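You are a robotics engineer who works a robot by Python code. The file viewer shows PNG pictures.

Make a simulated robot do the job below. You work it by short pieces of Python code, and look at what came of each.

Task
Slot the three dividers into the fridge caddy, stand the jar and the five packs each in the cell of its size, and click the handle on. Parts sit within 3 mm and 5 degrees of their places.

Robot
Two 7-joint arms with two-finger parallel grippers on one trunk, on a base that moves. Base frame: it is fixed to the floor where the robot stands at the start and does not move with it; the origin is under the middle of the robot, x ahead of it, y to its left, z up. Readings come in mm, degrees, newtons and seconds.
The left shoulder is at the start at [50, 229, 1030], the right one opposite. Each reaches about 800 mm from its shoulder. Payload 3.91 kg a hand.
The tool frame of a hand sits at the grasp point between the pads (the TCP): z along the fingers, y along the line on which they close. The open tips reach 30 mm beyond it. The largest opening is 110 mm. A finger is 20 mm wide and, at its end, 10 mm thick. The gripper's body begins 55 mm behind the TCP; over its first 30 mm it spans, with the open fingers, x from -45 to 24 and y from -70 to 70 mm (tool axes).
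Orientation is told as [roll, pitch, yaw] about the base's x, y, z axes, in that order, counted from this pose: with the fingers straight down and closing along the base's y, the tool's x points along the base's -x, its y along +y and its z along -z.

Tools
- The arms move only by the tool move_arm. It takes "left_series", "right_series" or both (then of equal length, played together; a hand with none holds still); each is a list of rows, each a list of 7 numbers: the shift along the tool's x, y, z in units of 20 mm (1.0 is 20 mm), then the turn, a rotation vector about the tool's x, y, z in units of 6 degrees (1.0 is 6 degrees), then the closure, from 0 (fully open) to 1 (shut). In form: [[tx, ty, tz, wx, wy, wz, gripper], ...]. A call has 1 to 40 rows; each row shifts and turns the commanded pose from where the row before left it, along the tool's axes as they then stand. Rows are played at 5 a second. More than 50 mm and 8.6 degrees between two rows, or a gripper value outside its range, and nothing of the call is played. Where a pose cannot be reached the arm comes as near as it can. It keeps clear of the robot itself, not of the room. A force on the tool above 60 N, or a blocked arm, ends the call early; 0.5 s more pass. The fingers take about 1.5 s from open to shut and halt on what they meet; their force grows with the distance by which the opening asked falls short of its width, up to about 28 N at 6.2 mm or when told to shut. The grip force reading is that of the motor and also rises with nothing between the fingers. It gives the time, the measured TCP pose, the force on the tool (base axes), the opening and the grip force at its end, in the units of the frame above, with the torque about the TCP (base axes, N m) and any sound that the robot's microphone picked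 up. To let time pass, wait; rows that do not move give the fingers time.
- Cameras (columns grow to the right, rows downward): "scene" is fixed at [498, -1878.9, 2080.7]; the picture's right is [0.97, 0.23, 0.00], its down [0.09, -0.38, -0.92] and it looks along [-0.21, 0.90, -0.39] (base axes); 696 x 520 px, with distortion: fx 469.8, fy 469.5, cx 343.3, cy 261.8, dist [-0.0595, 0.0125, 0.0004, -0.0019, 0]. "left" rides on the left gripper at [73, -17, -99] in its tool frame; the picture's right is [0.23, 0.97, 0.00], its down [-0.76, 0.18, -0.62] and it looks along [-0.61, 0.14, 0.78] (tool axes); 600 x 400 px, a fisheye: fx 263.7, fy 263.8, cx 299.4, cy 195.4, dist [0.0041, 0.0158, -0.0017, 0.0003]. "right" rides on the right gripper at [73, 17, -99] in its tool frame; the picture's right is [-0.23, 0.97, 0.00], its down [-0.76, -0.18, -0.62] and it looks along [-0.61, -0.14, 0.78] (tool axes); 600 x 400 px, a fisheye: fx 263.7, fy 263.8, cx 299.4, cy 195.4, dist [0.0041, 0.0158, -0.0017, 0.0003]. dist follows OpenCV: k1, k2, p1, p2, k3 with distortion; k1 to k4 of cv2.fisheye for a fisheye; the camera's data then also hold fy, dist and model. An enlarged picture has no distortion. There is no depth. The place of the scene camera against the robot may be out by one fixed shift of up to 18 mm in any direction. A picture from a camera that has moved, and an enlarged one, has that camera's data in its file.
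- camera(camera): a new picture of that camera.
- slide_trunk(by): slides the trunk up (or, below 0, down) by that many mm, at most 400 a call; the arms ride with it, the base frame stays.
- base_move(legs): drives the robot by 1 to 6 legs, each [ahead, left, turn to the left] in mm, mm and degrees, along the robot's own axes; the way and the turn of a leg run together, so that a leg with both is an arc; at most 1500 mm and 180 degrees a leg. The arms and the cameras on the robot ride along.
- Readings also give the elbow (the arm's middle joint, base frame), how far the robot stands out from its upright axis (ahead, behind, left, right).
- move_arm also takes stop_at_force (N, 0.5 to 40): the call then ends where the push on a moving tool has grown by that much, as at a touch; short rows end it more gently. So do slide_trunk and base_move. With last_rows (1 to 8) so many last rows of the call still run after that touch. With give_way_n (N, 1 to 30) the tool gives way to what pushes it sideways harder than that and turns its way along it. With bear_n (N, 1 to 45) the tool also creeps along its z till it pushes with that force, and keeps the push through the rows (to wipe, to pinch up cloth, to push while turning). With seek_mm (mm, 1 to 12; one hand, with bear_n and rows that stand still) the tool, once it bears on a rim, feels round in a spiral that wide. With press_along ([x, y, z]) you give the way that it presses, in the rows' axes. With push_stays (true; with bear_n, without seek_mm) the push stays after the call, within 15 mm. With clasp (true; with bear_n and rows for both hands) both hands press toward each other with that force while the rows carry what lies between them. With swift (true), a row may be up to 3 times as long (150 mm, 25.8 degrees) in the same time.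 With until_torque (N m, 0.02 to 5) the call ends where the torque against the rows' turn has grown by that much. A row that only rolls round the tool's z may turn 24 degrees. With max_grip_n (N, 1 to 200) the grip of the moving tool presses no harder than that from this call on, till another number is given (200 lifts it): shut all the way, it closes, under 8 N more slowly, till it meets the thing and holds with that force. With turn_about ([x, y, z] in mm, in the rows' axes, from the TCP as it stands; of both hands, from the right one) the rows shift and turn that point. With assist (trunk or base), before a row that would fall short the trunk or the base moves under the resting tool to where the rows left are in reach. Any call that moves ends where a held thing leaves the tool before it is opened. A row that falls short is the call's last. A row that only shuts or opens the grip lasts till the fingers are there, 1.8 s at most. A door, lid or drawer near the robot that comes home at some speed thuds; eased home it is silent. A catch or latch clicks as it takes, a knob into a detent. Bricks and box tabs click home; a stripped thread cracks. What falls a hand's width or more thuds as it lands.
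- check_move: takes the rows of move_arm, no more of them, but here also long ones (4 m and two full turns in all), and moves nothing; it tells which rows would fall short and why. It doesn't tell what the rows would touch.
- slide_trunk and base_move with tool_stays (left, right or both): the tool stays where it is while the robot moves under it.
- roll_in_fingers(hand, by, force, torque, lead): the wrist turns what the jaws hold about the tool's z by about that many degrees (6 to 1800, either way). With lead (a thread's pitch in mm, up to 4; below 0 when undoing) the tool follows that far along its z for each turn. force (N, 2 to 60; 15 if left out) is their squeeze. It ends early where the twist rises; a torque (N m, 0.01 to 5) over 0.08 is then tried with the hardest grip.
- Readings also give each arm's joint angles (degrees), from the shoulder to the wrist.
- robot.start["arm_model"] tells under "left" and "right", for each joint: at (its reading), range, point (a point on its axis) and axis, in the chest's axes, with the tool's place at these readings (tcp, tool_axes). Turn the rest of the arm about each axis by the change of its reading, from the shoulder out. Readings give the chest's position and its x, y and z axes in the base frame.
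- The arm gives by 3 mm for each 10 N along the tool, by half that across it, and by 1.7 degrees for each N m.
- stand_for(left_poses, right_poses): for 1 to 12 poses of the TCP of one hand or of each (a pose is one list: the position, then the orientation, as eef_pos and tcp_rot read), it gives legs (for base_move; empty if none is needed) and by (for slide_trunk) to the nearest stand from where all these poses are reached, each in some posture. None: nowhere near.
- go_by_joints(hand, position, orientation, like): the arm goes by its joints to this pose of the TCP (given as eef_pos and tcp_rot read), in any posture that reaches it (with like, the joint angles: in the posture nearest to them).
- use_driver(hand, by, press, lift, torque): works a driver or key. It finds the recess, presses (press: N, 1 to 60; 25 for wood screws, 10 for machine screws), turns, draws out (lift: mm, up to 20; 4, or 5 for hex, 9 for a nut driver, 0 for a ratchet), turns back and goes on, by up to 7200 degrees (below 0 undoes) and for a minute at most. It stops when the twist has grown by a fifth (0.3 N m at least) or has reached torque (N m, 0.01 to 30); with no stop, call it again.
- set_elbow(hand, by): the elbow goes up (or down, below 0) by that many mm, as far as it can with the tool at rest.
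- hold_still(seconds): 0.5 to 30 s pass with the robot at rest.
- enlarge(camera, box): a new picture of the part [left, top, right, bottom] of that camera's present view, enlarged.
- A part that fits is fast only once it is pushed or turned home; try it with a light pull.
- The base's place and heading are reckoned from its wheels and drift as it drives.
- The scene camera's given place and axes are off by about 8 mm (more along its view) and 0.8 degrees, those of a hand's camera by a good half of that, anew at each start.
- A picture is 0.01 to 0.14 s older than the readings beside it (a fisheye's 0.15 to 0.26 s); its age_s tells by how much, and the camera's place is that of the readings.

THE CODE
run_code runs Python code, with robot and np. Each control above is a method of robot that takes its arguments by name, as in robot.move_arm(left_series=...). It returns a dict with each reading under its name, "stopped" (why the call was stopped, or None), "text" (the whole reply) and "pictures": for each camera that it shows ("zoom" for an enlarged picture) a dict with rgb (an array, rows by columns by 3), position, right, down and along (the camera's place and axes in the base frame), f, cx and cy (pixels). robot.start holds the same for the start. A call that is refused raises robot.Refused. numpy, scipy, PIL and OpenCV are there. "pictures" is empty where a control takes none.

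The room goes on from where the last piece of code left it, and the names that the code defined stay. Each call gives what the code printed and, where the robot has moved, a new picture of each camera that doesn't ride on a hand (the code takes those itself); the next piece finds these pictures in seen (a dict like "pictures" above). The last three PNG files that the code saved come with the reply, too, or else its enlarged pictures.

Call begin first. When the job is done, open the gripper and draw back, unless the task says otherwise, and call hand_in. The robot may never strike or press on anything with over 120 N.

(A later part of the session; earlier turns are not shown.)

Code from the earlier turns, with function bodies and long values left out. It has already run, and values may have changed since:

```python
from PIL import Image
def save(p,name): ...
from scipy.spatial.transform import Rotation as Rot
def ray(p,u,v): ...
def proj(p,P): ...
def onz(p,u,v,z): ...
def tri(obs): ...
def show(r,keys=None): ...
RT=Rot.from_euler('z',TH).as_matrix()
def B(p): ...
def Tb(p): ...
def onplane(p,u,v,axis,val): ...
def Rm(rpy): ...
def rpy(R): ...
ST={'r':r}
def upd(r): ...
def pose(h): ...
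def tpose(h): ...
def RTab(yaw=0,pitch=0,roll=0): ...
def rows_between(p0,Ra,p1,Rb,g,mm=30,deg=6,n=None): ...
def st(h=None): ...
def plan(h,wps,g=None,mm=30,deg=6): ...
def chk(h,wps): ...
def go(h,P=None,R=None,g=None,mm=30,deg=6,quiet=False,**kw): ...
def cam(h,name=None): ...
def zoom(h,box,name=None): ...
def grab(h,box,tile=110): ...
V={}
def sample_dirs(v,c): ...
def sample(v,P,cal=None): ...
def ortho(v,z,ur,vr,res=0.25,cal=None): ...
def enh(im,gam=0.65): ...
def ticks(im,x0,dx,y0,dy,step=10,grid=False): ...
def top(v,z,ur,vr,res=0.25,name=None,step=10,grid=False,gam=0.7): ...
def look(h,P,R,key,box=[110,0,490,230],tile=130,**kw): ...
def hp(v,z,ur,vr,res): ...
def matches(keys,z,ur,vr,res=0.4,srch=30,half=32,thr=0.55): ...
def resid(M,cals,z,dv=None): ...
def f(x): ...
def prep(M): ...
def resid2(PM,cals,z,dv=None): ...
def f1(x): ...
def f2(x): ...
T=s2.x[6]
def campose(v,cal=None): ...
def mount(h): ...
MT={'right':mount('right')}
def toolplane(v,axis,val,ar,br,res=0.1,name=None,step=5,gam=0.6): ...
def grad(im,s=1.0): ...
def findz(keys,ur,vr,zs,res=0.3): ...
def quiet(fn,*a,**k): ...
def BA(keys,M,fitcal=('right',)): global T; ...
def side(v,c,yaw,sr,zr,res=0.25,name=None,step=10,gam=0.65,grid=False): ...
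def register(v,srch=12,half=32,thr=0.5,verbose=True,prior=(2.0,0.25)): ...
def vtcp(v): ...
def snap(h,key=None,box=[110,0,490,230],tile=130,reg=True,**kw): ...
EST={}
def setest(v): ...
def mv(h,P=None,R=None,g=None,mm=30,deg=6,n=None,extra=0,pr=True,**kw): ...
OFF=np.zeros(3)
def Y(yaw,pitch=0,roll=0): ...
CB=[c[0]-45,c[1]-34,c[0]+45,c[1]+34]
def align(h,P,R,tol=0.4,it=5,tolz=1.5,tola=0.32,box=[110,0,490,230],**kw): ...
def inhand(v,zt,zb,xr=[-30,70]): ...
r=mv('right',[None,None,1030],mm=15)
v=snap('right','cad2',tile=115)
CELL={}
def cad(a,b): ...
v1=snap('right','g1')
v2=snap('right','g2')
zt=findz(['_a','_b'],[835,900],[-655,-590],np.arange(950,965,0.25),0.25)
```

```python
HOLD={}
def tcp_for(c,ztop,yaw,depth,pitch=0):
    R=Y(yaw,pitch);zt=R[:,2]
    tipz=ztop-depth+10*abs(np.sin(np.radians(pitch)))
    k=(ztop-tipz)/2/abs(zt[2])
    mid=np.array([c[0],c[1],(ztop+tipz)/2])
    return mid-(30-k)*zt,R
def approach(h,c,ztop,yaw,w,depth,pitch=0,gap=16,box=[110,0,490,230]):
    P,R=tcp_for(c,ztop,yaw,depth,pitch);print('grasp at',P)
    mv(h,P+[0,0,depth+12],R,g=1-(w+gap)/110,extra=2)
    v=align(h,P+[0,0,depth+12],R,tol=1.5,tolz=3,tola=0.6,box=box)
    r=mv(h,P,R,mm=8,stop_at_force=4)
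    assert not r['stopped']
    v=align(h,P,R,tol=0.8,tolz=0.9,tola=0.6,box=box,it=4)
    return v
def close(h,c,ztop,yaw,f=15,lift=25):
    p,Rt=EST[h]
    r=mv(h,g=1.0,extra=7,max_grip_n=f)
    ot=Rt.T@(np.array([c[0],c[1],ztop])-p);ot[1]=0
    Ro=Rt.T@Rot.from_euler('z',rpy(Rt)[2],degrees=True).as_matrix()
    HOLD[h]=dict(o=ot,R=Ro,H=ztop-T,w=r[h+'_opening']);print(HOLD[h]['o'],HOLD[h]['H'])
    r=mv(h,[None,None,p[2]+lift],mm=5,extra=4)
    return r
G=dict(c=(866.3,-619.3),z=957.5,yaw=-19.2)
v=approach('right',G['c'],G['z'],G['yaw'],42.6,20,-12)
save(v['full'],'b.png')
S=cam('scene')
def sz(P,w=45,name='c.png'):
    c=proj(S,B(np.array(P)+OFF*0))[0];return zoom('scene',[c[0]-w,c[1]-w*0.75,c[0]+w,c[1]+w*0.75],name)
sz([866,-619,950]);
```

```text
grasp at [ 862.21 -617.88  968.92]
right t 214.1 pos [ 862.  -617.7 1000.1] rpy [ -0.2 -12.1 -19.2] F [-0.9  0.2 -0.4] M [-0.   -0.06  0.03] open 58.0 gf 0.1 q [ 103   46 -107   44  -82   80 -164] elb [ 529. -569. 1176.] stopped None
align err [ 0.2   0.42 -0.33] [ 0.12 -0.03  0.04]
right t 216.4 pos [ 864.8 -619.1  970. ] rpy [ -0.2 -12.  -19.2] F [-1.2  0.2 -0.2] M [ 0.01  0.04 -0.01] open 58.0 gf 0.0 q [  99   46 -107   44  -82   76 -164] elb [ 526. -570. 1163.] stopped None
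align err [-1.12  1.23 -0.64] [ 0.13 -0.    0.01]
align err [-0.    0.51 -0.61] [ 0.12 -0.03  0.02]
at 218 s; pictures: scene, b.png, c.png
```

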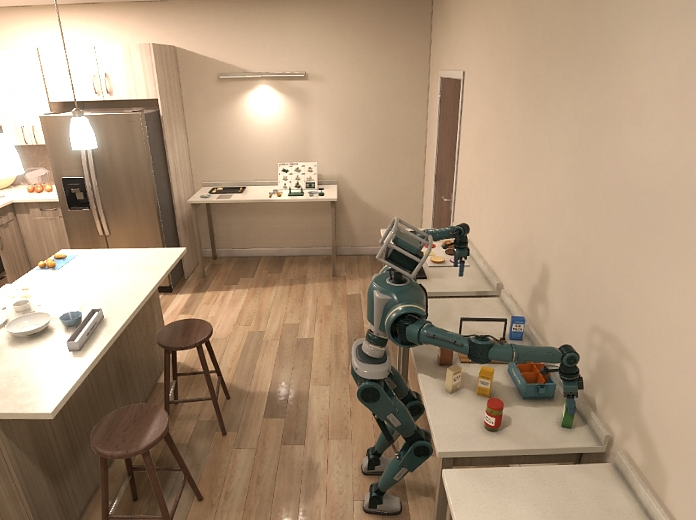

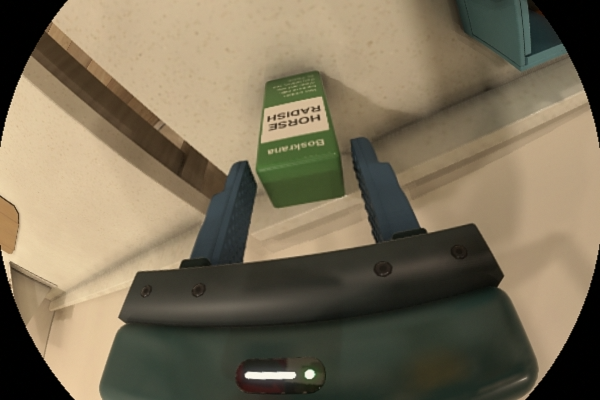

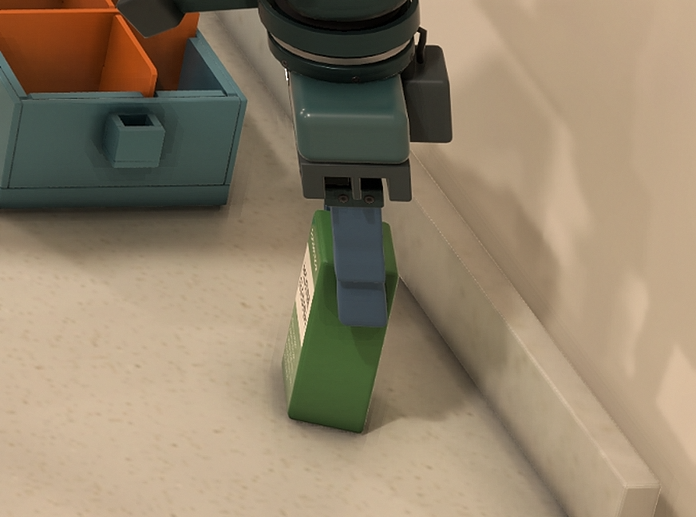

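```python
def place_pose(h,c,zbot,yaw):
    H=HOLD[h];Rw=Rot.from_euler('z',yaw,degrees=True).as_matrix()
    Rt=Rw@H['R'].T
    return np.array([c[0],c[1],zbot+H['H']])-Rt@H['o'],Rt
def objview(v,dx,name=None,res=0.15):
    """held thing: top plane and the face toward the camera, in its own frame"""
    h=v['h'];H=HOLD[h];o,Rc,_=MT[h]
    def rend(P): return enh(sample_dirs(v,(P@H['R'].T+H['o']-o)@Rc)[0],0.65)
    b=np.arange(45,-45,-res);a=np.arange(45,-45,-res);z_=np.arange(10,-H['H']-15,-res)
    A=rend(np.stack([*np.meshgrid(a,b,indexing='ij'),np.zeros((len(a),len(b)))],-1))
    zz_,bb=np.meshgrid(z_,b,indexing='ij')
    Bm=rend(np.stack([np.full_like(zz_,-dx/2),bb,zz_],-1))
    A=ticks(A,45,-res,45,-res,10,True);Bm=ticks(Bm,45,-res,10,-res,10,True)
    im=np.zeros((max(len(A),len(Bm)),A.shape[1]*2,3),np.uint8);im[:len(A),:A.shape[1]]=A;im[:len(Bm),A.shape[1]:]=Bm
    if name: Image.fromarray(im).save(name)
r=close('right',G['c'],G['z'],G['yaw'],15)
P,R=place_pose('right',CELL['green'],975,0.72);print(P,rpy(R))
mv('right',[None,None,P[2]],mm=15)
mv('right',P,R,mm=20,deg=4)
v=snap('right');objview(v,34.4,'a.png');save(v['full'],'b.png');st('right')
sz([840,-420,960]);
```

```text
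right t 220.4 pos [ 862.8 -618.6  968.9] rpy [ -0.2 -12.  -19.2] F [ 0.6 -0.1  0.2] M [-0.03 -0.02 -0.03] open 42.7 gf 13.8 q [ 100   46 -107   45  -82   76 -163] elb [ 525. -570. 1163.] stopped None
[-1.57  0.   12.64] 95.79734377571037
right t 222.3 pos [ 863.3 -618.2  993.9] rpy [ -0.1 -12.  -19.2] F [ 0.  -0.4 -1.5] M [ 0.01 -0.   -0.01] open 42.7 gf 13.9 q [ 102   46 -106   44  -82   79 -164] elb [ 525. -570. 1173.] stopped None
[ 843.97 -440.75 1082.83] [ -0.13 -12.01   0.72]
right t 224.0 pos [ 863.9 -617.7 1083.5] rpy [ -0.1 -12.  -19.2] F [ 0.1 -0.5 -2.2] M [-0.   -0.01 -0.04] open 42.7 gf 13.6 q [ 109   41 -105   34  -83   89 -168] elb [ 537. -548. 1207.] stopped None
right t 226.2 pos [ 846.1 -441.5 1083.1] rpy [ -0.1 -12.    0.7] F [ 0.8  0.7 -2. ] M [-0.03 -0.    0.01] open 42.7 gf 13.8 q [ 114   41 -106   67  -79   86 -156] elb [ 528. -549. 1227.] stopped None
reg n 135 dv [-1.44 -0.53 -0.81  0.02 -0.01 -0.02] res 0.030976175423063523
vis tcp [ 845.04 -441.54 1082.84] [ -0.04 -11.98   0.65] | read [ 845.43 -443.02 1083.1 ] [  0.  -12.    0.7]
right t 226.7 pos [ 845.4 -443.  1083.1] rpy [  0.  -12.    0.7] F [-0.8  0.5 -1.6] M [-0.05 -0.02  0.  ] open 42.7 gf 13.0 q [ 114   41 -106   67  -79   86 -156] elb [ 528. -549. 1227.] stopped None
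at 227 s; pictures: scene, a.png, b.png, c.png
```

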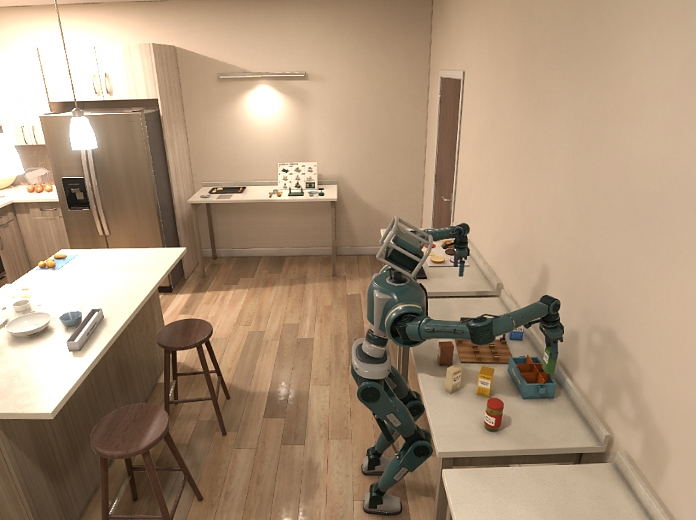

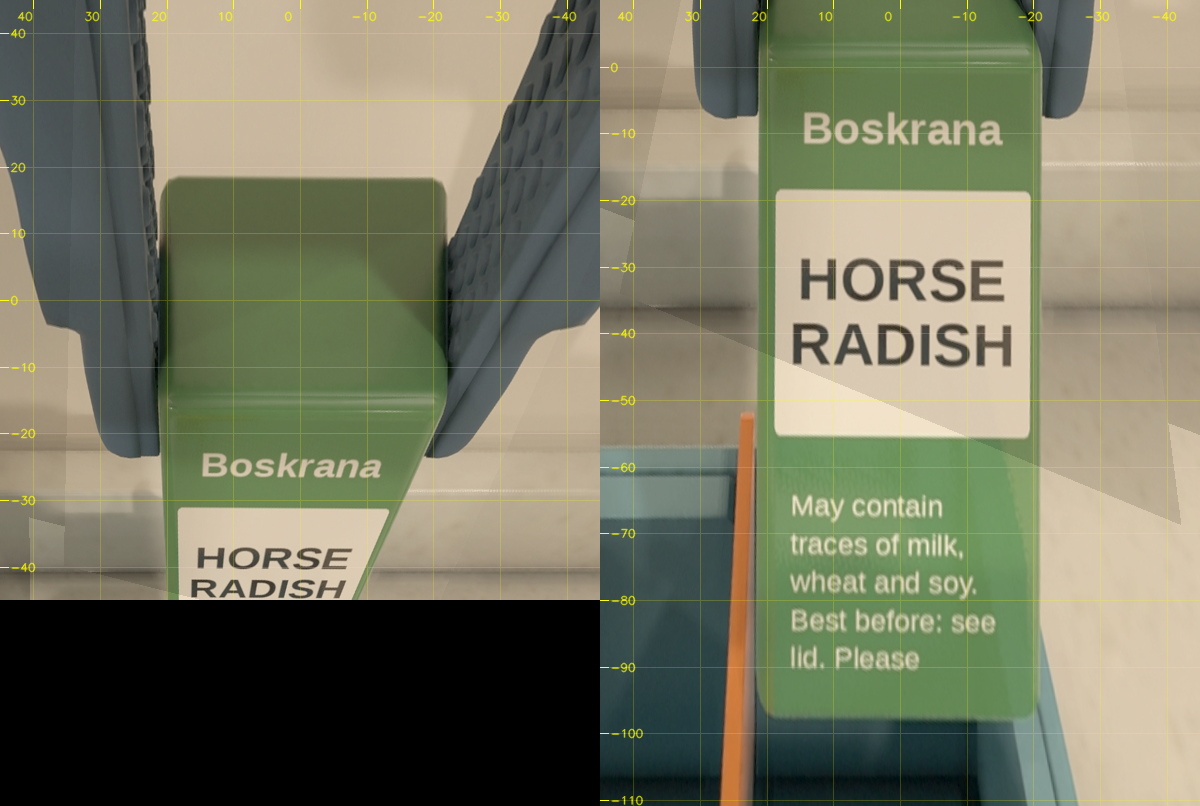

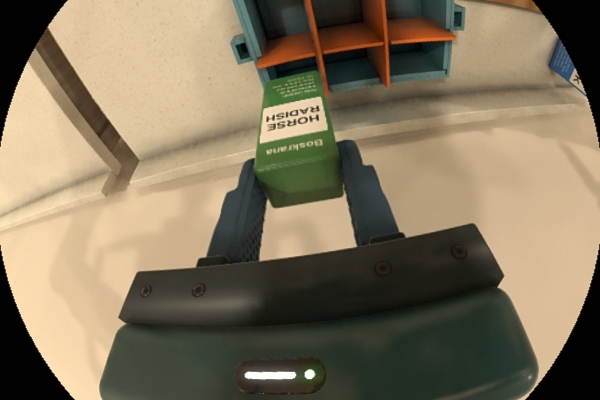

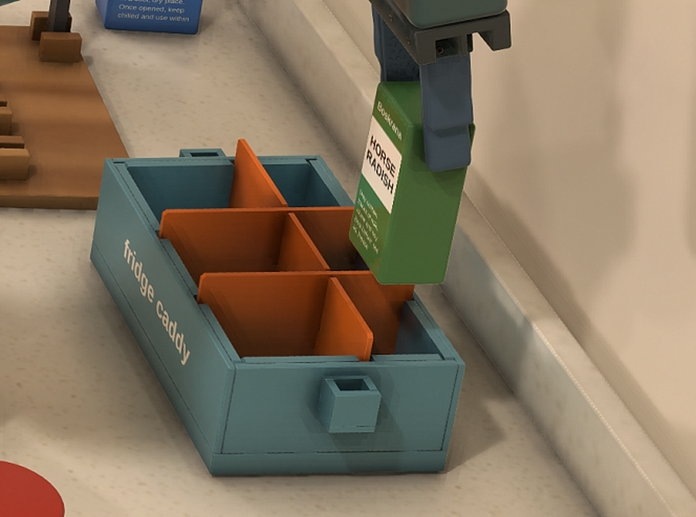

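```python
FLOOR=878.5
def insert(h,c,yaw,box=[110,0,490,230],f=4):
    P,R=place_pose(h,c,956,yaw)
    mv(h,P,R,mm=10,pr=False)
    v=align(h,P,R,tol=0.7,tola=0.4,box=box)
    for zb in (925,888):
        P,R=place_pose(h,c,zb,yaw)
        r=mv(h,P,R,mm=3,stop_at_force=f,extra=1)
        if r['stopped']: print('STOPPED EARLY');return snap(h,box=box)
        v=align(h,P,R,tol=0.8,tola=0.5,it=3,box=box)
    P,R=place_pose(h,c,FLOOR-5,yaw)
    r=mv(h,P,R,mm=1.5,stop_at_force=f)
    v=snap(h,box=box)
    if 'dv' in v: setest(v)
    p,Rt=EST[h];H=HOLD[h];tp=p+Rt@H['o'];print('top',tp,'bottom',tp-H['H']*(Rt@H['R'])[:,2],'cell',c);st(h)
    return v
setest(v)
v=insert('right',CELL['green'],0.72)
save(v['full'],'b.png');sz([840,-420,940]);
```

```text
align err [ 1.21 -0.56 -0.2 ] [-0.07 -0.06  0.09]
align err [ 0.1  -0.5   0.21] [-0.06 -0.04  0.08]
right t 231.6 pos [ 845.  -440.5 1033. ] rpy [ -0.1 -12.    0.7] F [ 0.  -0.3 -1.7] M [ 0.02 -0.01 -0.02] open 42.7 gf 13.6 q [ 109   43 -106   71  -81   81 -154] elb [ 526. -558. 1207.] stopped None
align err [-0.51 -0.46 -0.54] [-0.07 -0.06  0.1 ]
right t 235.1 pos [ 846.1 -440.8  996.8] rpy [ -0.2 -12.    0.7] F [ 0.  -0.7 -0.8] M [-0.   -0.02  0.01] open 42.7 gf 13.5 q [ 106   44 -107   73  -83   77 -152] elb [ 529. -561. 1192.] stopped None
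align err [-0.44 -0.21 -0.48] [-0.06 -0.03  0.06]
** estimate reset; wanted [ 843.97 -440.75  981.33]
right t 238.1 pos [ 843.8 -440.3  984.5] rpy [ -0.1 -12.    1.2] F [0.7 1.  0.6] M [-0.02 -0.04 -0.03] open 42.7 gf 14.2 q [ 104   44 -107   74  -84   76 -152] elb [ 533. -563. 1183.] stopped stopped in row 10 (right hand): the force on the tool changed by as much as was asked; the commanded pose now lies on the row's line, as far along as the tool got
reg n 67 dv [-2.53  0.39  0.31 -0.   -0.06 -0.04] res 0.031262214503783525
vis tcp [ 843.59 -440.68  986.1 ] [  0.02 -12.01   1.16] | read [ 844.24 -442.01  985.6 ] [  0.  -12.    1.2]
top [ 847.75 -440.6   974.06] bottom [ 847.74 -440.35  878.27] cell [ 848.13 -440.73]
right t 238.6 pos [ 844.2 -442.   985.6] rpy [  0.  -12.    1.2] F [0.4 0.5 1. ] M [ 0.01 -0.03  0.02] open 42.7 gf 13.4 q [ 104   44 -107   74  -84   76 -153] elb [ 533. -563. 1183.] stopped None
at 239 s; pictures: scene, b.png, c.png
```

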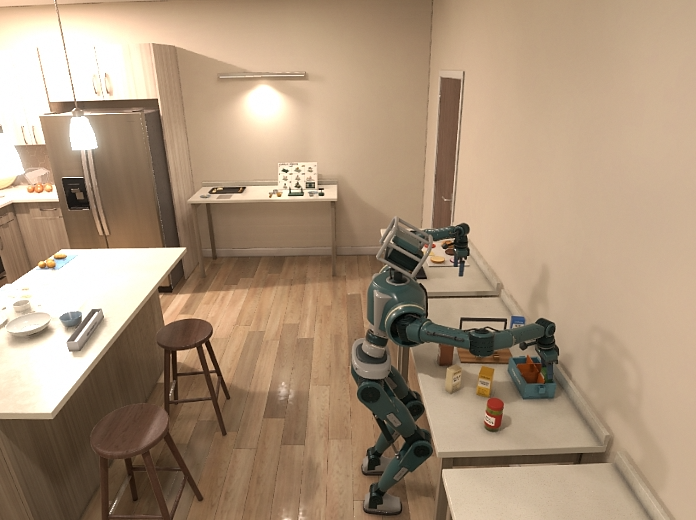

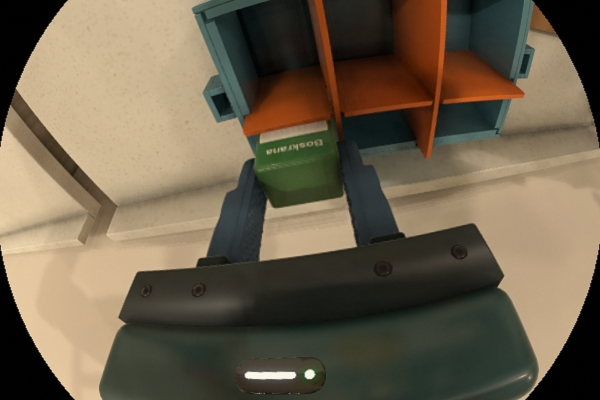

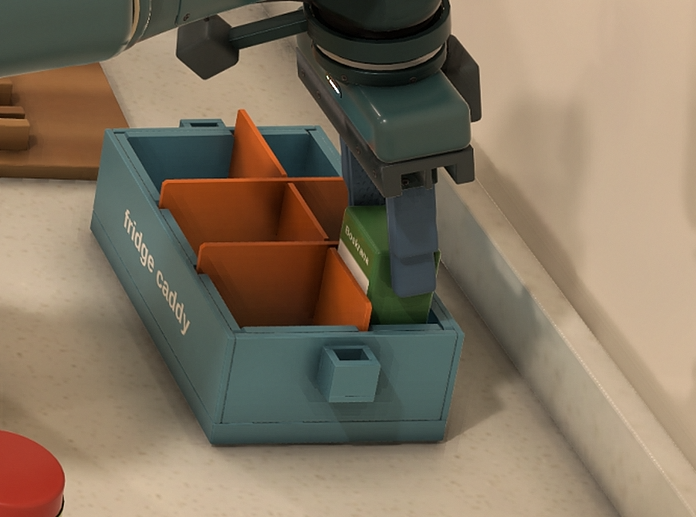

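```python
def release(h,gap=12,up=60):
    w=ST['r'][h+'_opening']
    mv(h,g=1-(w+gap)/110,extra=3)
    p=EST[h][0]
    mv(h,[None,None,p[2]+30],mm=6,stop_at_force=5,pr=False)
    mv(h,[None,None,p[2]+up],mm=20)
release('right',up=80)
sz([840,-420,940]);
a=top(V['l7'],959.5,[450,530],[-255,-175],0.125,None,5,True);b=top(V['l6'],959.5,[450,530],[-255,-175],0.125,None,5,True)
Image.fromarray(np.hstack([a,b])).save('a.png')
for pt in (0,10,18):
    P,R=tcp_for((491,-216.5),960,3,20,pt);P2,R2=tcp_for(CELL['brown'],977,0.7,20,pt)
    print(pt,P);chk('right',[(P+[0,0,110],RT@R),(P,RT@R),(P+[0,0,130],RT@R),(P2+[0,0,110],RT@R2),(P2,RT@R2)])
```

```text
right t 239.8 pos [ 844.2 -441.7  985.6] rpy [ -0.5 -12.    1.3] F [-0.5  0.4 -1. ] M [-0.01 -0.02 -0.01] open 55.0 gf 0.0 q [ 104   44 -107   74  -84   76 -152] elb [ 530. -561. 1186.] stopped None
right t 242.3 pos [ 842.4 -439.7 1064. ] rpy [ -0.5 -12.    1.3] F [0.6 0.2 1.1] M [ 0.01  0.05 -0.01] open 55.0 gf 0.0 q [ 111   42 -104   70  -81   85 -155] elb [ 529. -557. 1215.] stopped None
0 [ 491.  -216.5  970. ]
every row is in reach
10 [ 494.59 -216.31  971.28]
every row is in reach
18 [ 497.51 -216.16  971.62]
every row is in reach
at 242 s; pictures: scene, c.png, a.png
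```

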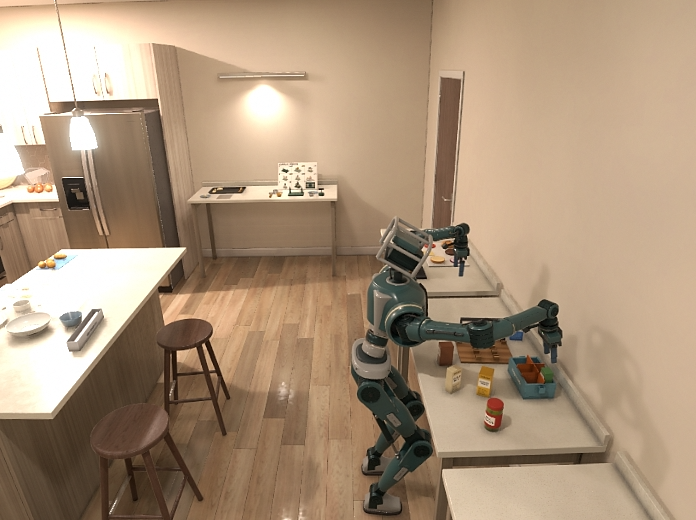

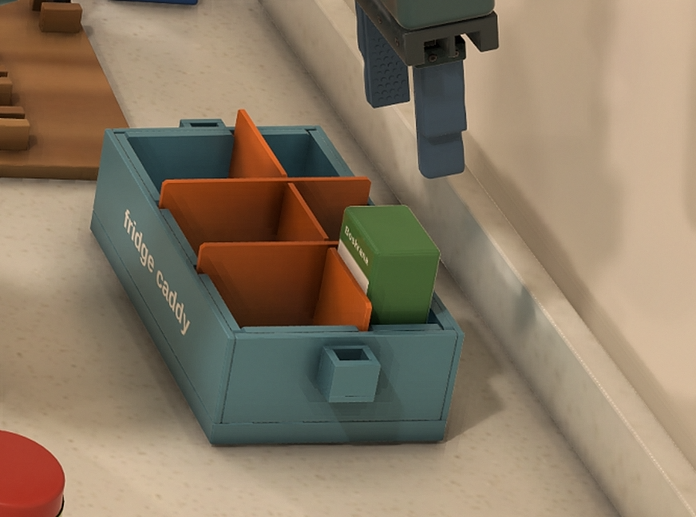

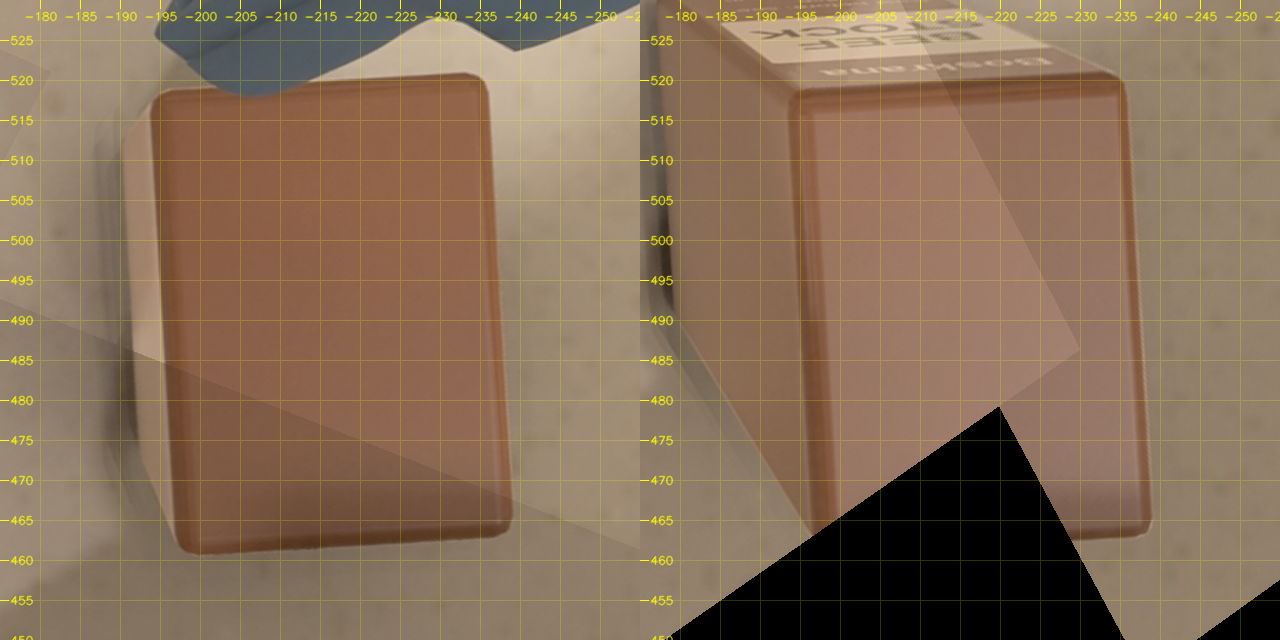

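```python
G=dict(c=(490.9,-216.4),z=960.2,yaw=3.4)
mv('right',[620,-290,1080],Y(3.4,12),g=0.45)
mv('right',[505,-216,1050],Y(3.4,12))
v=approach('right',G['c'],G['z'],G['yaw'],42.3,20,12)
save(v['full'],'b.png');sz([491,-216,1000],70);
```

```text
right t 244.6 pos [ 619.3 -290.3 1078.6] rpy [-0.5 11.7  3.3] F [ 0.1 -0.2  0. ] M [0.02 0.01 0.  ] open 60.7 gf 0.2 q [ 118   42 -100  108  -57   98 -117] elb [ 522. -552. 1245.] stopped None
right t 246.1 pos [ 503.6 -216.1 1047.2] rpy [-0.5 11.9  3.1] F [ 0.5  0.3 -0.7] M [-0.02  0.01  0.01] open 60.7 gf 0.0 q [120  32 -98 128 -53  83 -92] elb [ 538. -511. 1264.] stopped None
grasp at [ 495.23 -216.14  971.62]
right t 247.1 pos [ 494.7 -216.3 1001.1] rpy [-0.3 11.8  3.4] F [-0.1  0.   0.1] M [-0.   -0.02  0.04] open 58.1 gf 0.0 q [ 116   32 -103  132  -60   76  -90] elb [ 546. -507. 1251.] stopped None
align err [-0.29 -0.49  2.99] [0.3  0.08 0.03]
right t 249.1 pos [ 493.9 -216.   971.5] rpy [-0.3 11.9  3.4] F [ 0.8  0.2 -0.6] M [ 0.01 -0.    0.  ] open 58.1 gf 0.1 q [ 113   31 -106  133  -66   74  -88] elb [ 558. -504. 1232.] stopped None
align err [-0.1  -0.6  -0.22] [0.33 0.02 0.04]
at 250 s; pictures: scene, b.png, c.png
```

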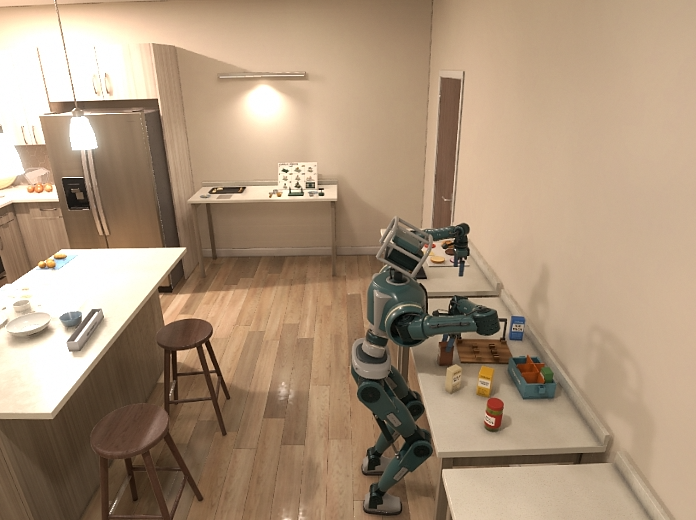

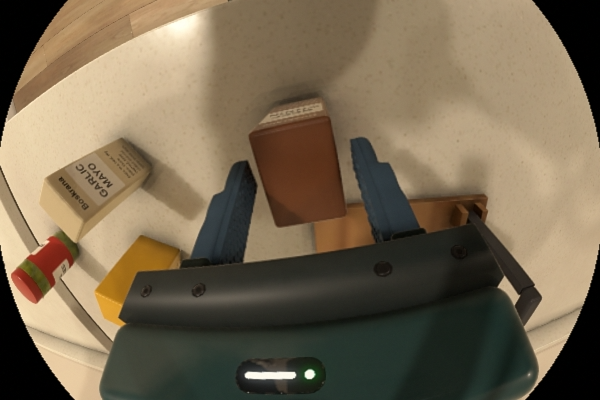

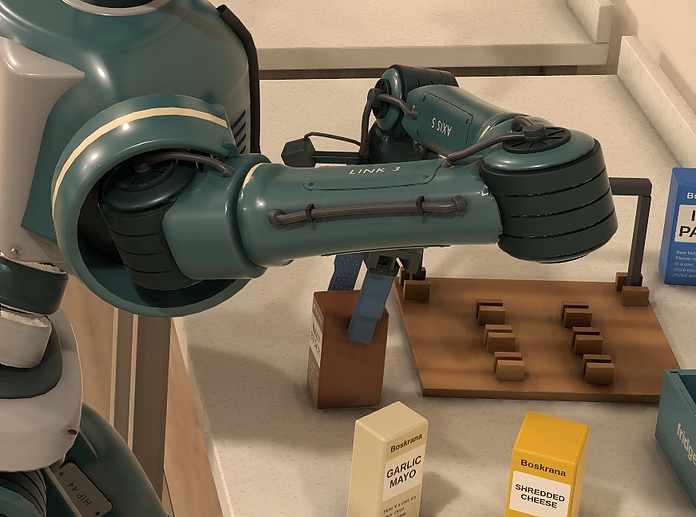

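```python
r=close('right',G['c'],G['z'],G['yaw'],17)
P,R=place_pose('right',CELL['brown'],990,0.72);print(P,rpy(R))
mv('right',[530,None,P[2]],mm=15)
mv('right',P,R,mm=20,deg=4)
v=snap('right');objview(v,58.4,'a.png');save(v['full'],'b.png');st('right')
sz([820,-420,960]);
```

```text
right t 252.2 pos [ 495.3 -217.3  971.5] rpy [ 0.2 11.9  3.4] F [-0.1 -0.1  1.4] M [-0.02  0.    0.05] open 42.7 gf 16.1 q [ 113   31 -106  134  -66   73  -89] elb [ 556. -506. 1237.] stopped None
[ 1.95  0.   12.32] 98.49734377571042
right t 254.1 pos [ 494.2 -217.1  997.5] rpy [ 0.2 11.9  3.4] F [-0.1  0.1 -2.7] M [ 0.02 -0.06  0.04] open 42.7 gf 16.3 q [ 116   32 -103  133  -61   76  -90] elb [ 548. -510. 1248.] stopped None
[ 798.01 -441.29 1100.14] [-0.33 12.    0.72]
right t 256.2 pos [ 529.3 -215.  1100.8] rpy [ 0.2 11.9  3.4] F [ 0.9 -0.6 -1.8] M [-0.01 -0.03  0.03] open 42.7 gf 16.2 q [124  33 -94 119 -47  90 -98] elb [ 527. -510. 1281.] stopped None
right t 260.2 pos [ 797.7 -443.3 1098.2] rpy [-0.  12.   0.9] F [ 0.   0.  -1.9] M [-0.02 -0.01  0.  ] open 42.7 gf 15.6 q [ 112   34 -103   53  -72  111 -162] elb [ 550. -518. 1227.] stopped None
reg n 328 dv [-0.47  0.11 -0.39 -0.04 -0.03  0.04] res 0.03249049968945883
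vis tcp [ 797.45 -443.17 1098.07] [ 0.11 11.98  0.94] | read [ 797.6  -442.97 1098.2 ] [ 0.  11.9  1. ]
right t 260.7 pos [ 797.6 -443.  1098.2] rpy [ 0.  11.9  1. ] F [ 0.4  0.2 -2.2] M [-0.   -0.01 -0.01] open 42.7 gf 16.6 q [ 112   34 -103   53  -72  111 -162] elb [ 550. -518. 1227.] stopped None
at 261 s; pictures: scene, a.png, b.png, c.png
```

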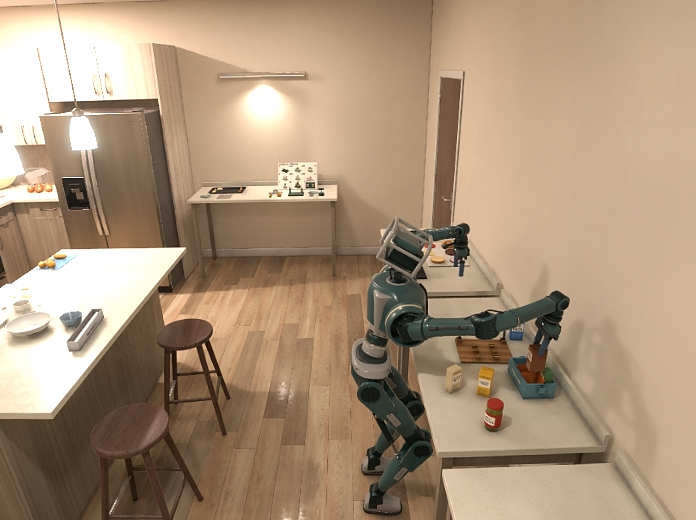

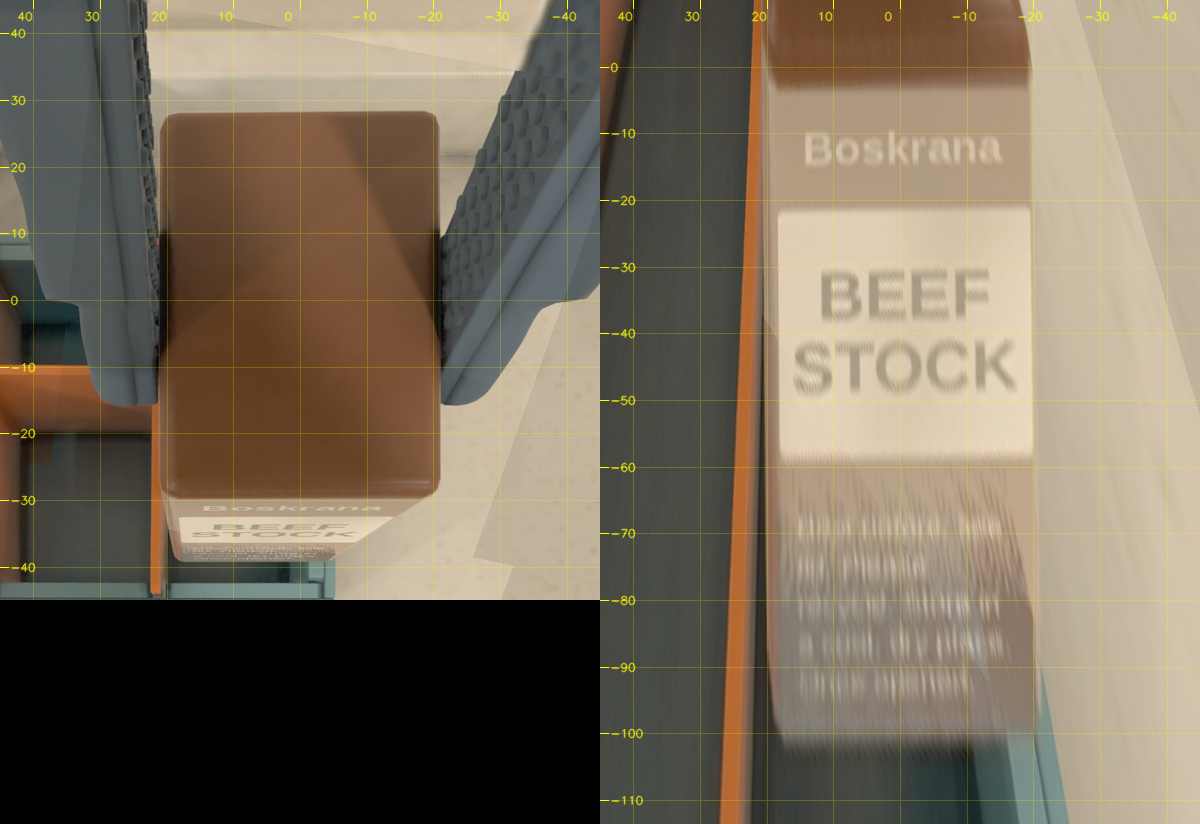

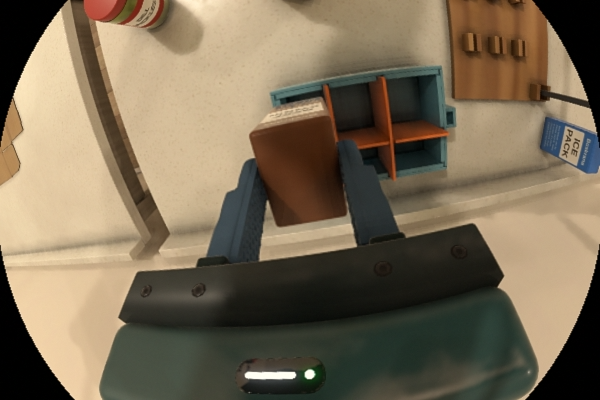

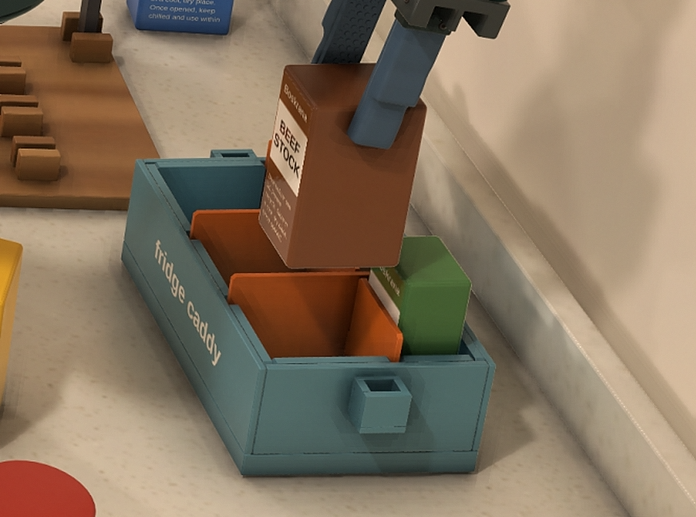

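```python
def fixhold(h,pitch=None,da=0):
    H=HOLD[h]
    if pitch is None: pitch=rpy(H['R'].T)[1]
    H['R']=Y(0,pitch).T;H['o']=H['o']+H['R']@np.array([da,0,0])
fixhold('right',da=-0.6)
setest(v)
v=insert('right',CELL['brown'],0.72)
save(v['full'],'b.png');sz([820,-420,940]);
```

```text
align err [-0.9   0.82 -0.61] [-0.1   0.01  0.29]
align err [ 0.42 -0.65 -0.81] [-0.12  0.01  0.29]
right t 266.1 pos [ 799.  -441.6 1036.1] rpy [-0.2 12.   0.7] F [ 0.3 -0.5 -2. ] M [ 0.01 -0.    0.03] open 42.7 gf 15.8 q [ 107   36 -106   59  -72  104 -159] elb [ 549. -530. 1205.] stopped None
align err [ 0.71  0.01 -0.66] [ 0.17 -0.02  0.05]
right t 269.7 pos [ 799.  -441.9  997.6] rpy [-0.2 12.   0.7] F [-0.1  0.2 -1.8] M [ 0.03  0.   -0.01] open 42.7 gf 16.2 q [ 104   38 -106   61  -73  100 -159] elb [ 553. -532. 1186.] stopped None
align err [ 0.11  0.53 -0.19] [ 0.18 -0.03  0.04]
** estimate reset; wanted [ 798.61 -441.35  983.64]
right t 272.7 pos [ 799.9 -441.2  987.3] rpy [-0.2 12.   0.7] F [-0.1  0.3 -2.8] M [-0.02 -0.01  0.03] open 42.7 gf 16.4 q [ 102   38 -106   61  -73   99 -158] elb [ 555. -534. 1180.] stopped stopped in row 10 (right hand): the force on the tool changed by as much as was asked; the commanded pose now lies on the row's line, as far along as the tool got
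reg n 225 dv [-0.16  1.23  0.22 -0.04 -0.16 -0.01] res 0.023943499933409385
vis tcp [ 798.38 -440.98  988.23] [-0.18 12.03  0.63] | read [ 799.99 -441.18  987.3 ] [-0.2 12.   0.7]
top [ 793.3  -441.08  976.59] bottom [ 793.26 -441.39  878.09] cell [ 793.54 -441.41]
right t 273.2 pos [ 800.  -441.2  987.3] rpy [-0.2 12.   0.7] F [-0.1  0.2 -3.9] M [0.01 0.01 0.06] open 42.7 gf 16.0 q [ 102   38 -106   61  -73   99 -158] elb [ 555. -534. 1180.] stopped None
at 273 s; pictures: scene, b.png, c.png
```

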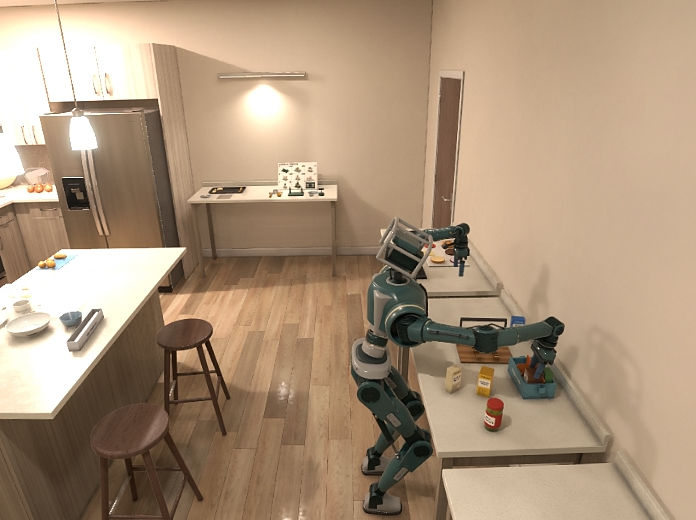

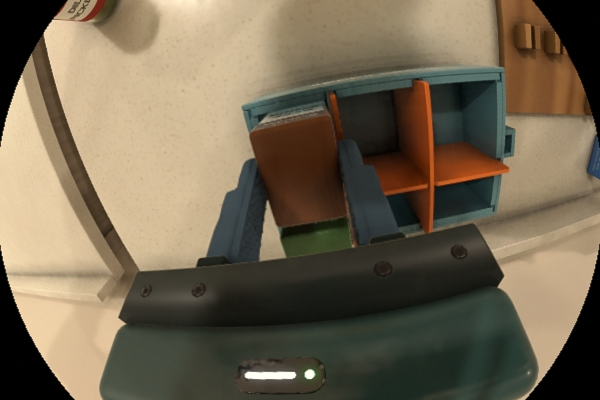

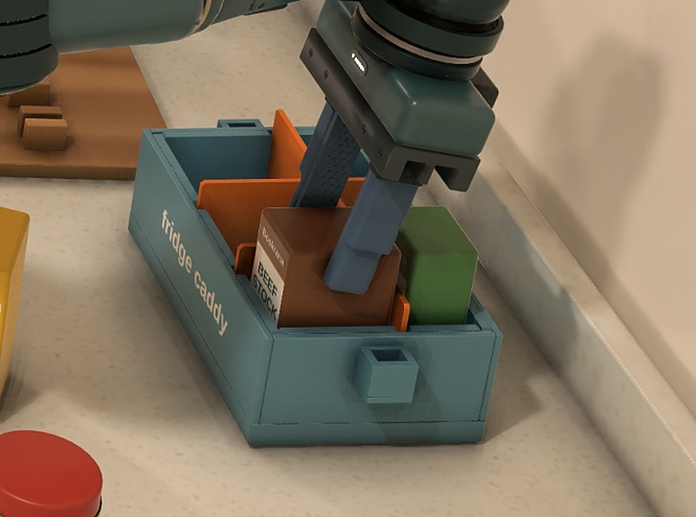

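```python
p=EST['right'][0]
mv('right',[None,None,p[2]-1],extra=3)
release('right',up=80)
sz([820,-420,940]);
a=top(V['c6'],965,[570,650],[-465,-385],0.125,None,5,True);b=top(V['c10'],965,[570,650],[-465,-385],0.125,None,5,True)
c=top(V['c10'],970,[445,525],[-445,-365],0.125,None,5,True);d=top(V['c11'],970,[445,525],[-445,-365],0.125,None,5,True)
Image.fromarray(np.vstack([np.hstack([a,b]),np.hstack([c,d])])).save('a.png')
```

```text
right t 274.0 pos [ 800.  -441.2  987.2] rpy [-0.2 11.9  0.7] F [-0.8 -0.1  0.1] M [ 0.05 -0.02 -0.01] open 42.7 gf 16.0 q [ 102   38 -106   61  -73   99 -158] elb [ 555. -534. 1180.] stopped None
right t 275.2 pos [ 799.8 -442.3  986.8] rpy [-0.2 12.   1.1] F [-0.1 -0.4 -0.6] M [ 0.01 -0.01  0.01] open 54.7 gf 0.0 q [ 102   38 -106   61  -73   99 -159] elb [ 555. -534. 1180.] stopped None
right t 277.8 pos [ 799.2 -440.5 1067.7] rpy [-0.1 11.9  1.1] F [-0.1  1.2 -0.7] M [ 0.01 -0.    0.01] open 54.7 gf 0.1 q [ 109   35 -103   56  -72  108 -160] elb [ 550. -523. 1213.] stopped None
at 278 s; pictures: scene, c.png, a.png
```

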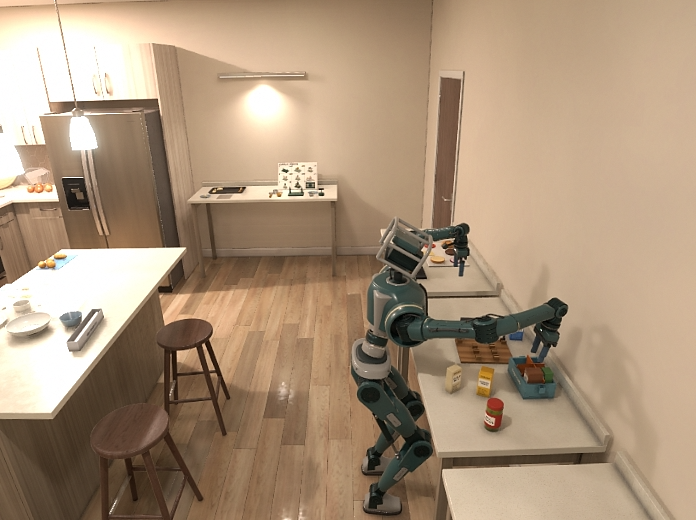

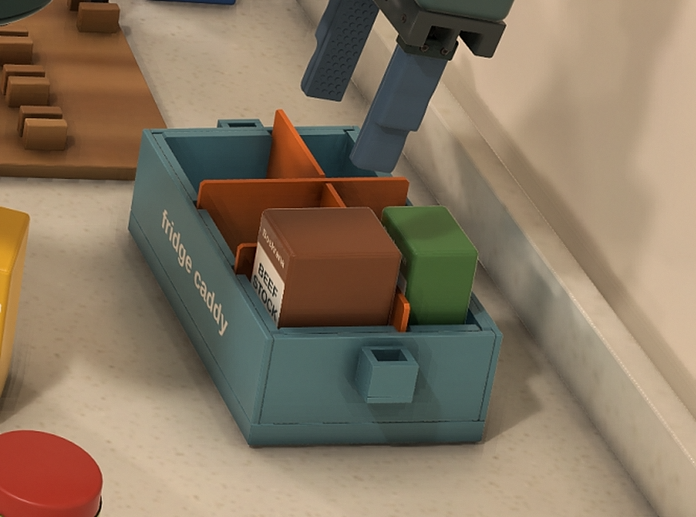

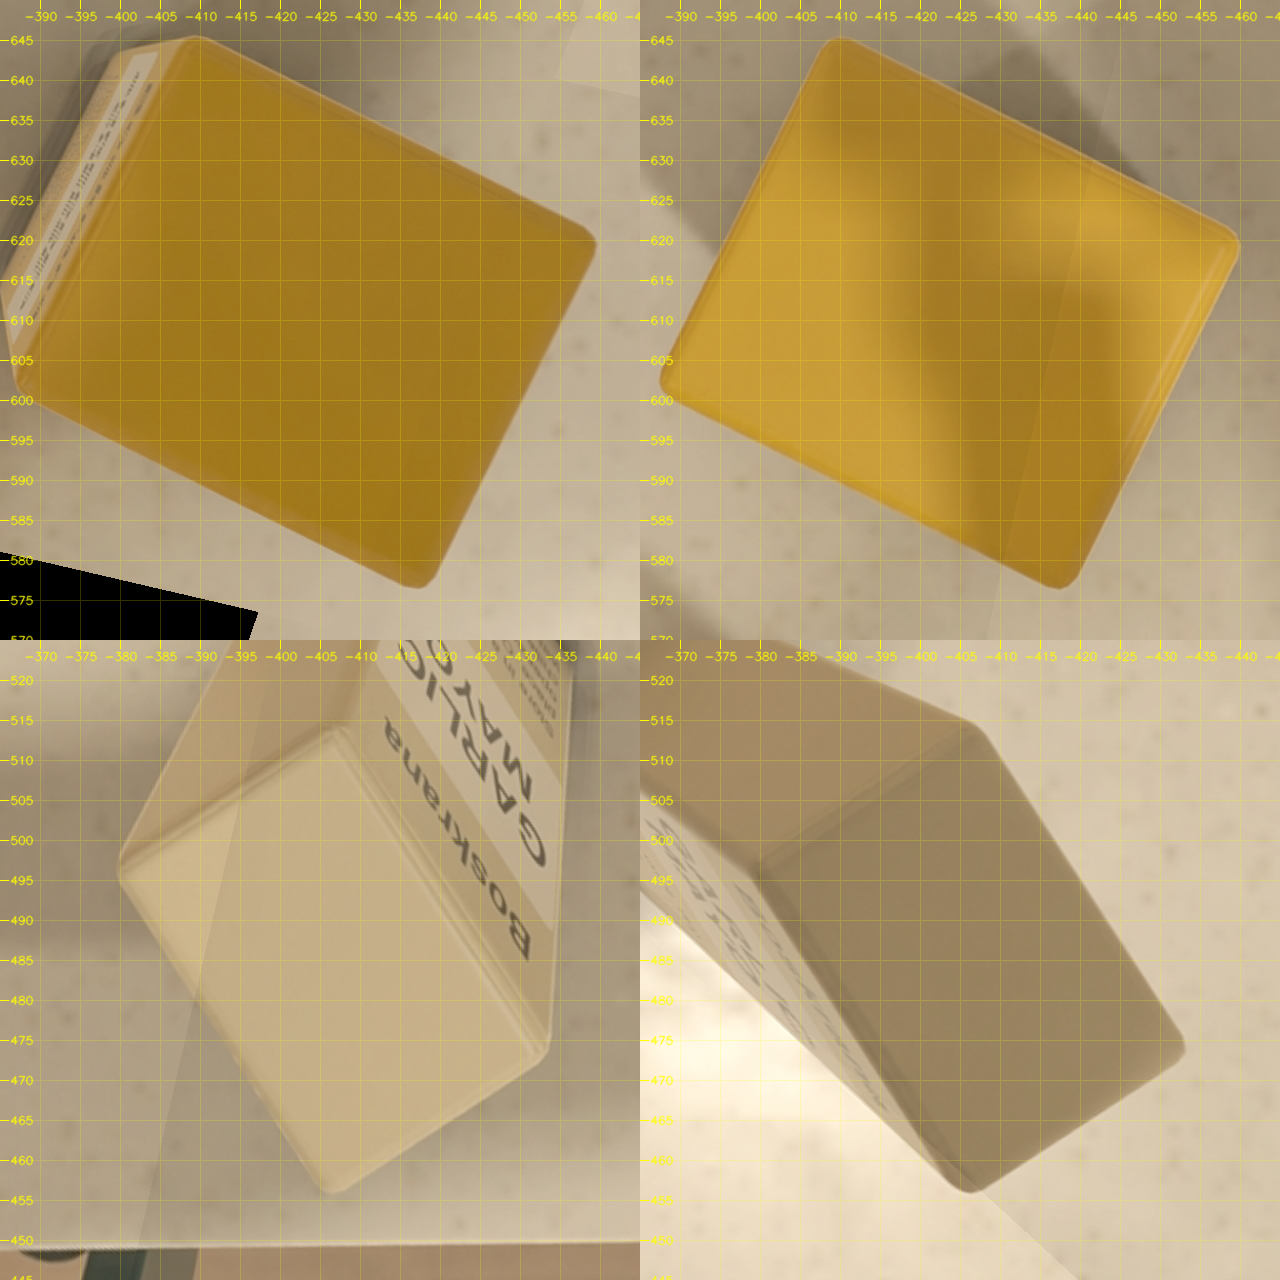

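```python
G=dict(c=(610.85,-423.55),z=965,yaw=-26.8)
mv('right',[615,-423,1060],Y(-26.8,0),g=0.33)
v=approach('right',G['c'],G['z'],G['yaw'],58,23,0)
save(v['full'],'d.png')
r=close('right',G['c'],G['z'],G['yaw'],18);fixhold('right',0)
P,R=place_pose('right',CELL['cheese'],992,-89.28);print(P,rpy(R))
mv('right',[None,None,P[2]],mm=15)
mv('right',P,R,mm=20,deg=4)
v=snap('right');objview(v,50.4,'a.png');st('right')
sz([820,-400,970]);
```

```text
right t 279.7 pos [ 615.7 -424.1 1062.1] rpy [  0.   -0.3 -26.5] F [0.  0.2 0.1] M [-0.01 -0.01  0.06] open 73.6 gf 0.1 q [ 122   69 -103  120  -72   99 -102] elb [ 416. -643. 1200.] stopped None
grasp at [ 610.85 -423.55  972.  ]
right t 280.6 pos [ 611.2 -424.7 1008. ] rpy [  0.   -0.1 -26.3] F [-0.   0.4  0.2] M [ 0.01 -0.    0.04] open 73.6 gf 0.0 q [ 115   71 -105  124  -79   93 -102] elb [ 412. -648. 1182.] stopped None
align err [-0.7   0.82 -1.42] [-0.01  0.13 -0.43]
right t 283.0 pos [ 610.1 -424.   970.2] rpy [  0.2  -0.1 -26.9] F [-0.5 -1.  -0.8] M [-0.   -0.02  0.03] open 73.6 gf 0.0 q [ 110   72 -107  125  -84   88 -101] elb [ 412. -648. 1165.] stopped None
align err [-0.29  0.26  1.6 ] [-0.04  0.1   0.1 ]
align err [ 0.65 -0.65  0.44] [-0.05  0.1   0.1 ]
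right t 286.8 pos [ 610.3 -423.1  971.8] rpy [  0.2  -0.1 -26.9] F [-0.9  0.6  0. ] M [ 0.   -0.04 -0.01] open 57.7 gf 16.4 q [ 110   72 -107  125  -84   88 -101] elb [ 413. -647. 1167.] stopped None
[-0.86  0.    6.56] 103.29734377571037
right t 288.7 pos [ 610.9 -423.4  995.7] rpy [  0.2  -0.1 -26.9] F [-1.3 -0.2 -1.1] M [0.   0.02 0.01] open 57.7 gf 15.9 q [ 116   71 -108  124  -80   91 -101] elb [ 407. -647. 1180.] stopped None
[ 792.84 -386.01 1101.86] [  0.     0.   -89.28]
right t 290.7 pos [ 610.9 -425.2 1100.8] rpy [  0.2  -0.1 -26.9] F [ 0.8  0.6 -0.4] M [0.02 0.03 0.03] open 57.7 gf 16.3 q [ 126   67 -100  117  -67  104 -102] elb [ 415. -640. 1211.] stopped None
right t 294.3 pos [ 790.7 -387.5 1102.7] rpy [  0.1   0.3 -89.5] F [-0.4 -0.8 -1.8] M [0.07 0.02 0.03] open 57.7 gf 15.9 q [ 118   37 -108   72  -69   97  -58] elb [ 529. -531. 1248.] stopped None
reg n 361 dv [ 0.08  0.71 -1.03 -0.02 -0.02 -0.08] res 0.044635415992530625
vis tcp [ 791.35 -387.53 1102.47] [ -0.03   0.36 -89.43] | read [ 790.92 -387.65 1103.2 ] [  0.    0.4 -89.5]
right t 294.8 pos [ 790.9 -387.6 1103.2] rpy [  0.    0.4 -89.5] F [ 0.3  0.  -1. ] M [0.   0.   0.02] open 57.7 gf 15.8 q [ 118   37 -108   71  -69   97  -58] elb [ 529. -531. 1248.] stopped None
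at 295 s; pictures: scene, d.png, a.png, c.png
```

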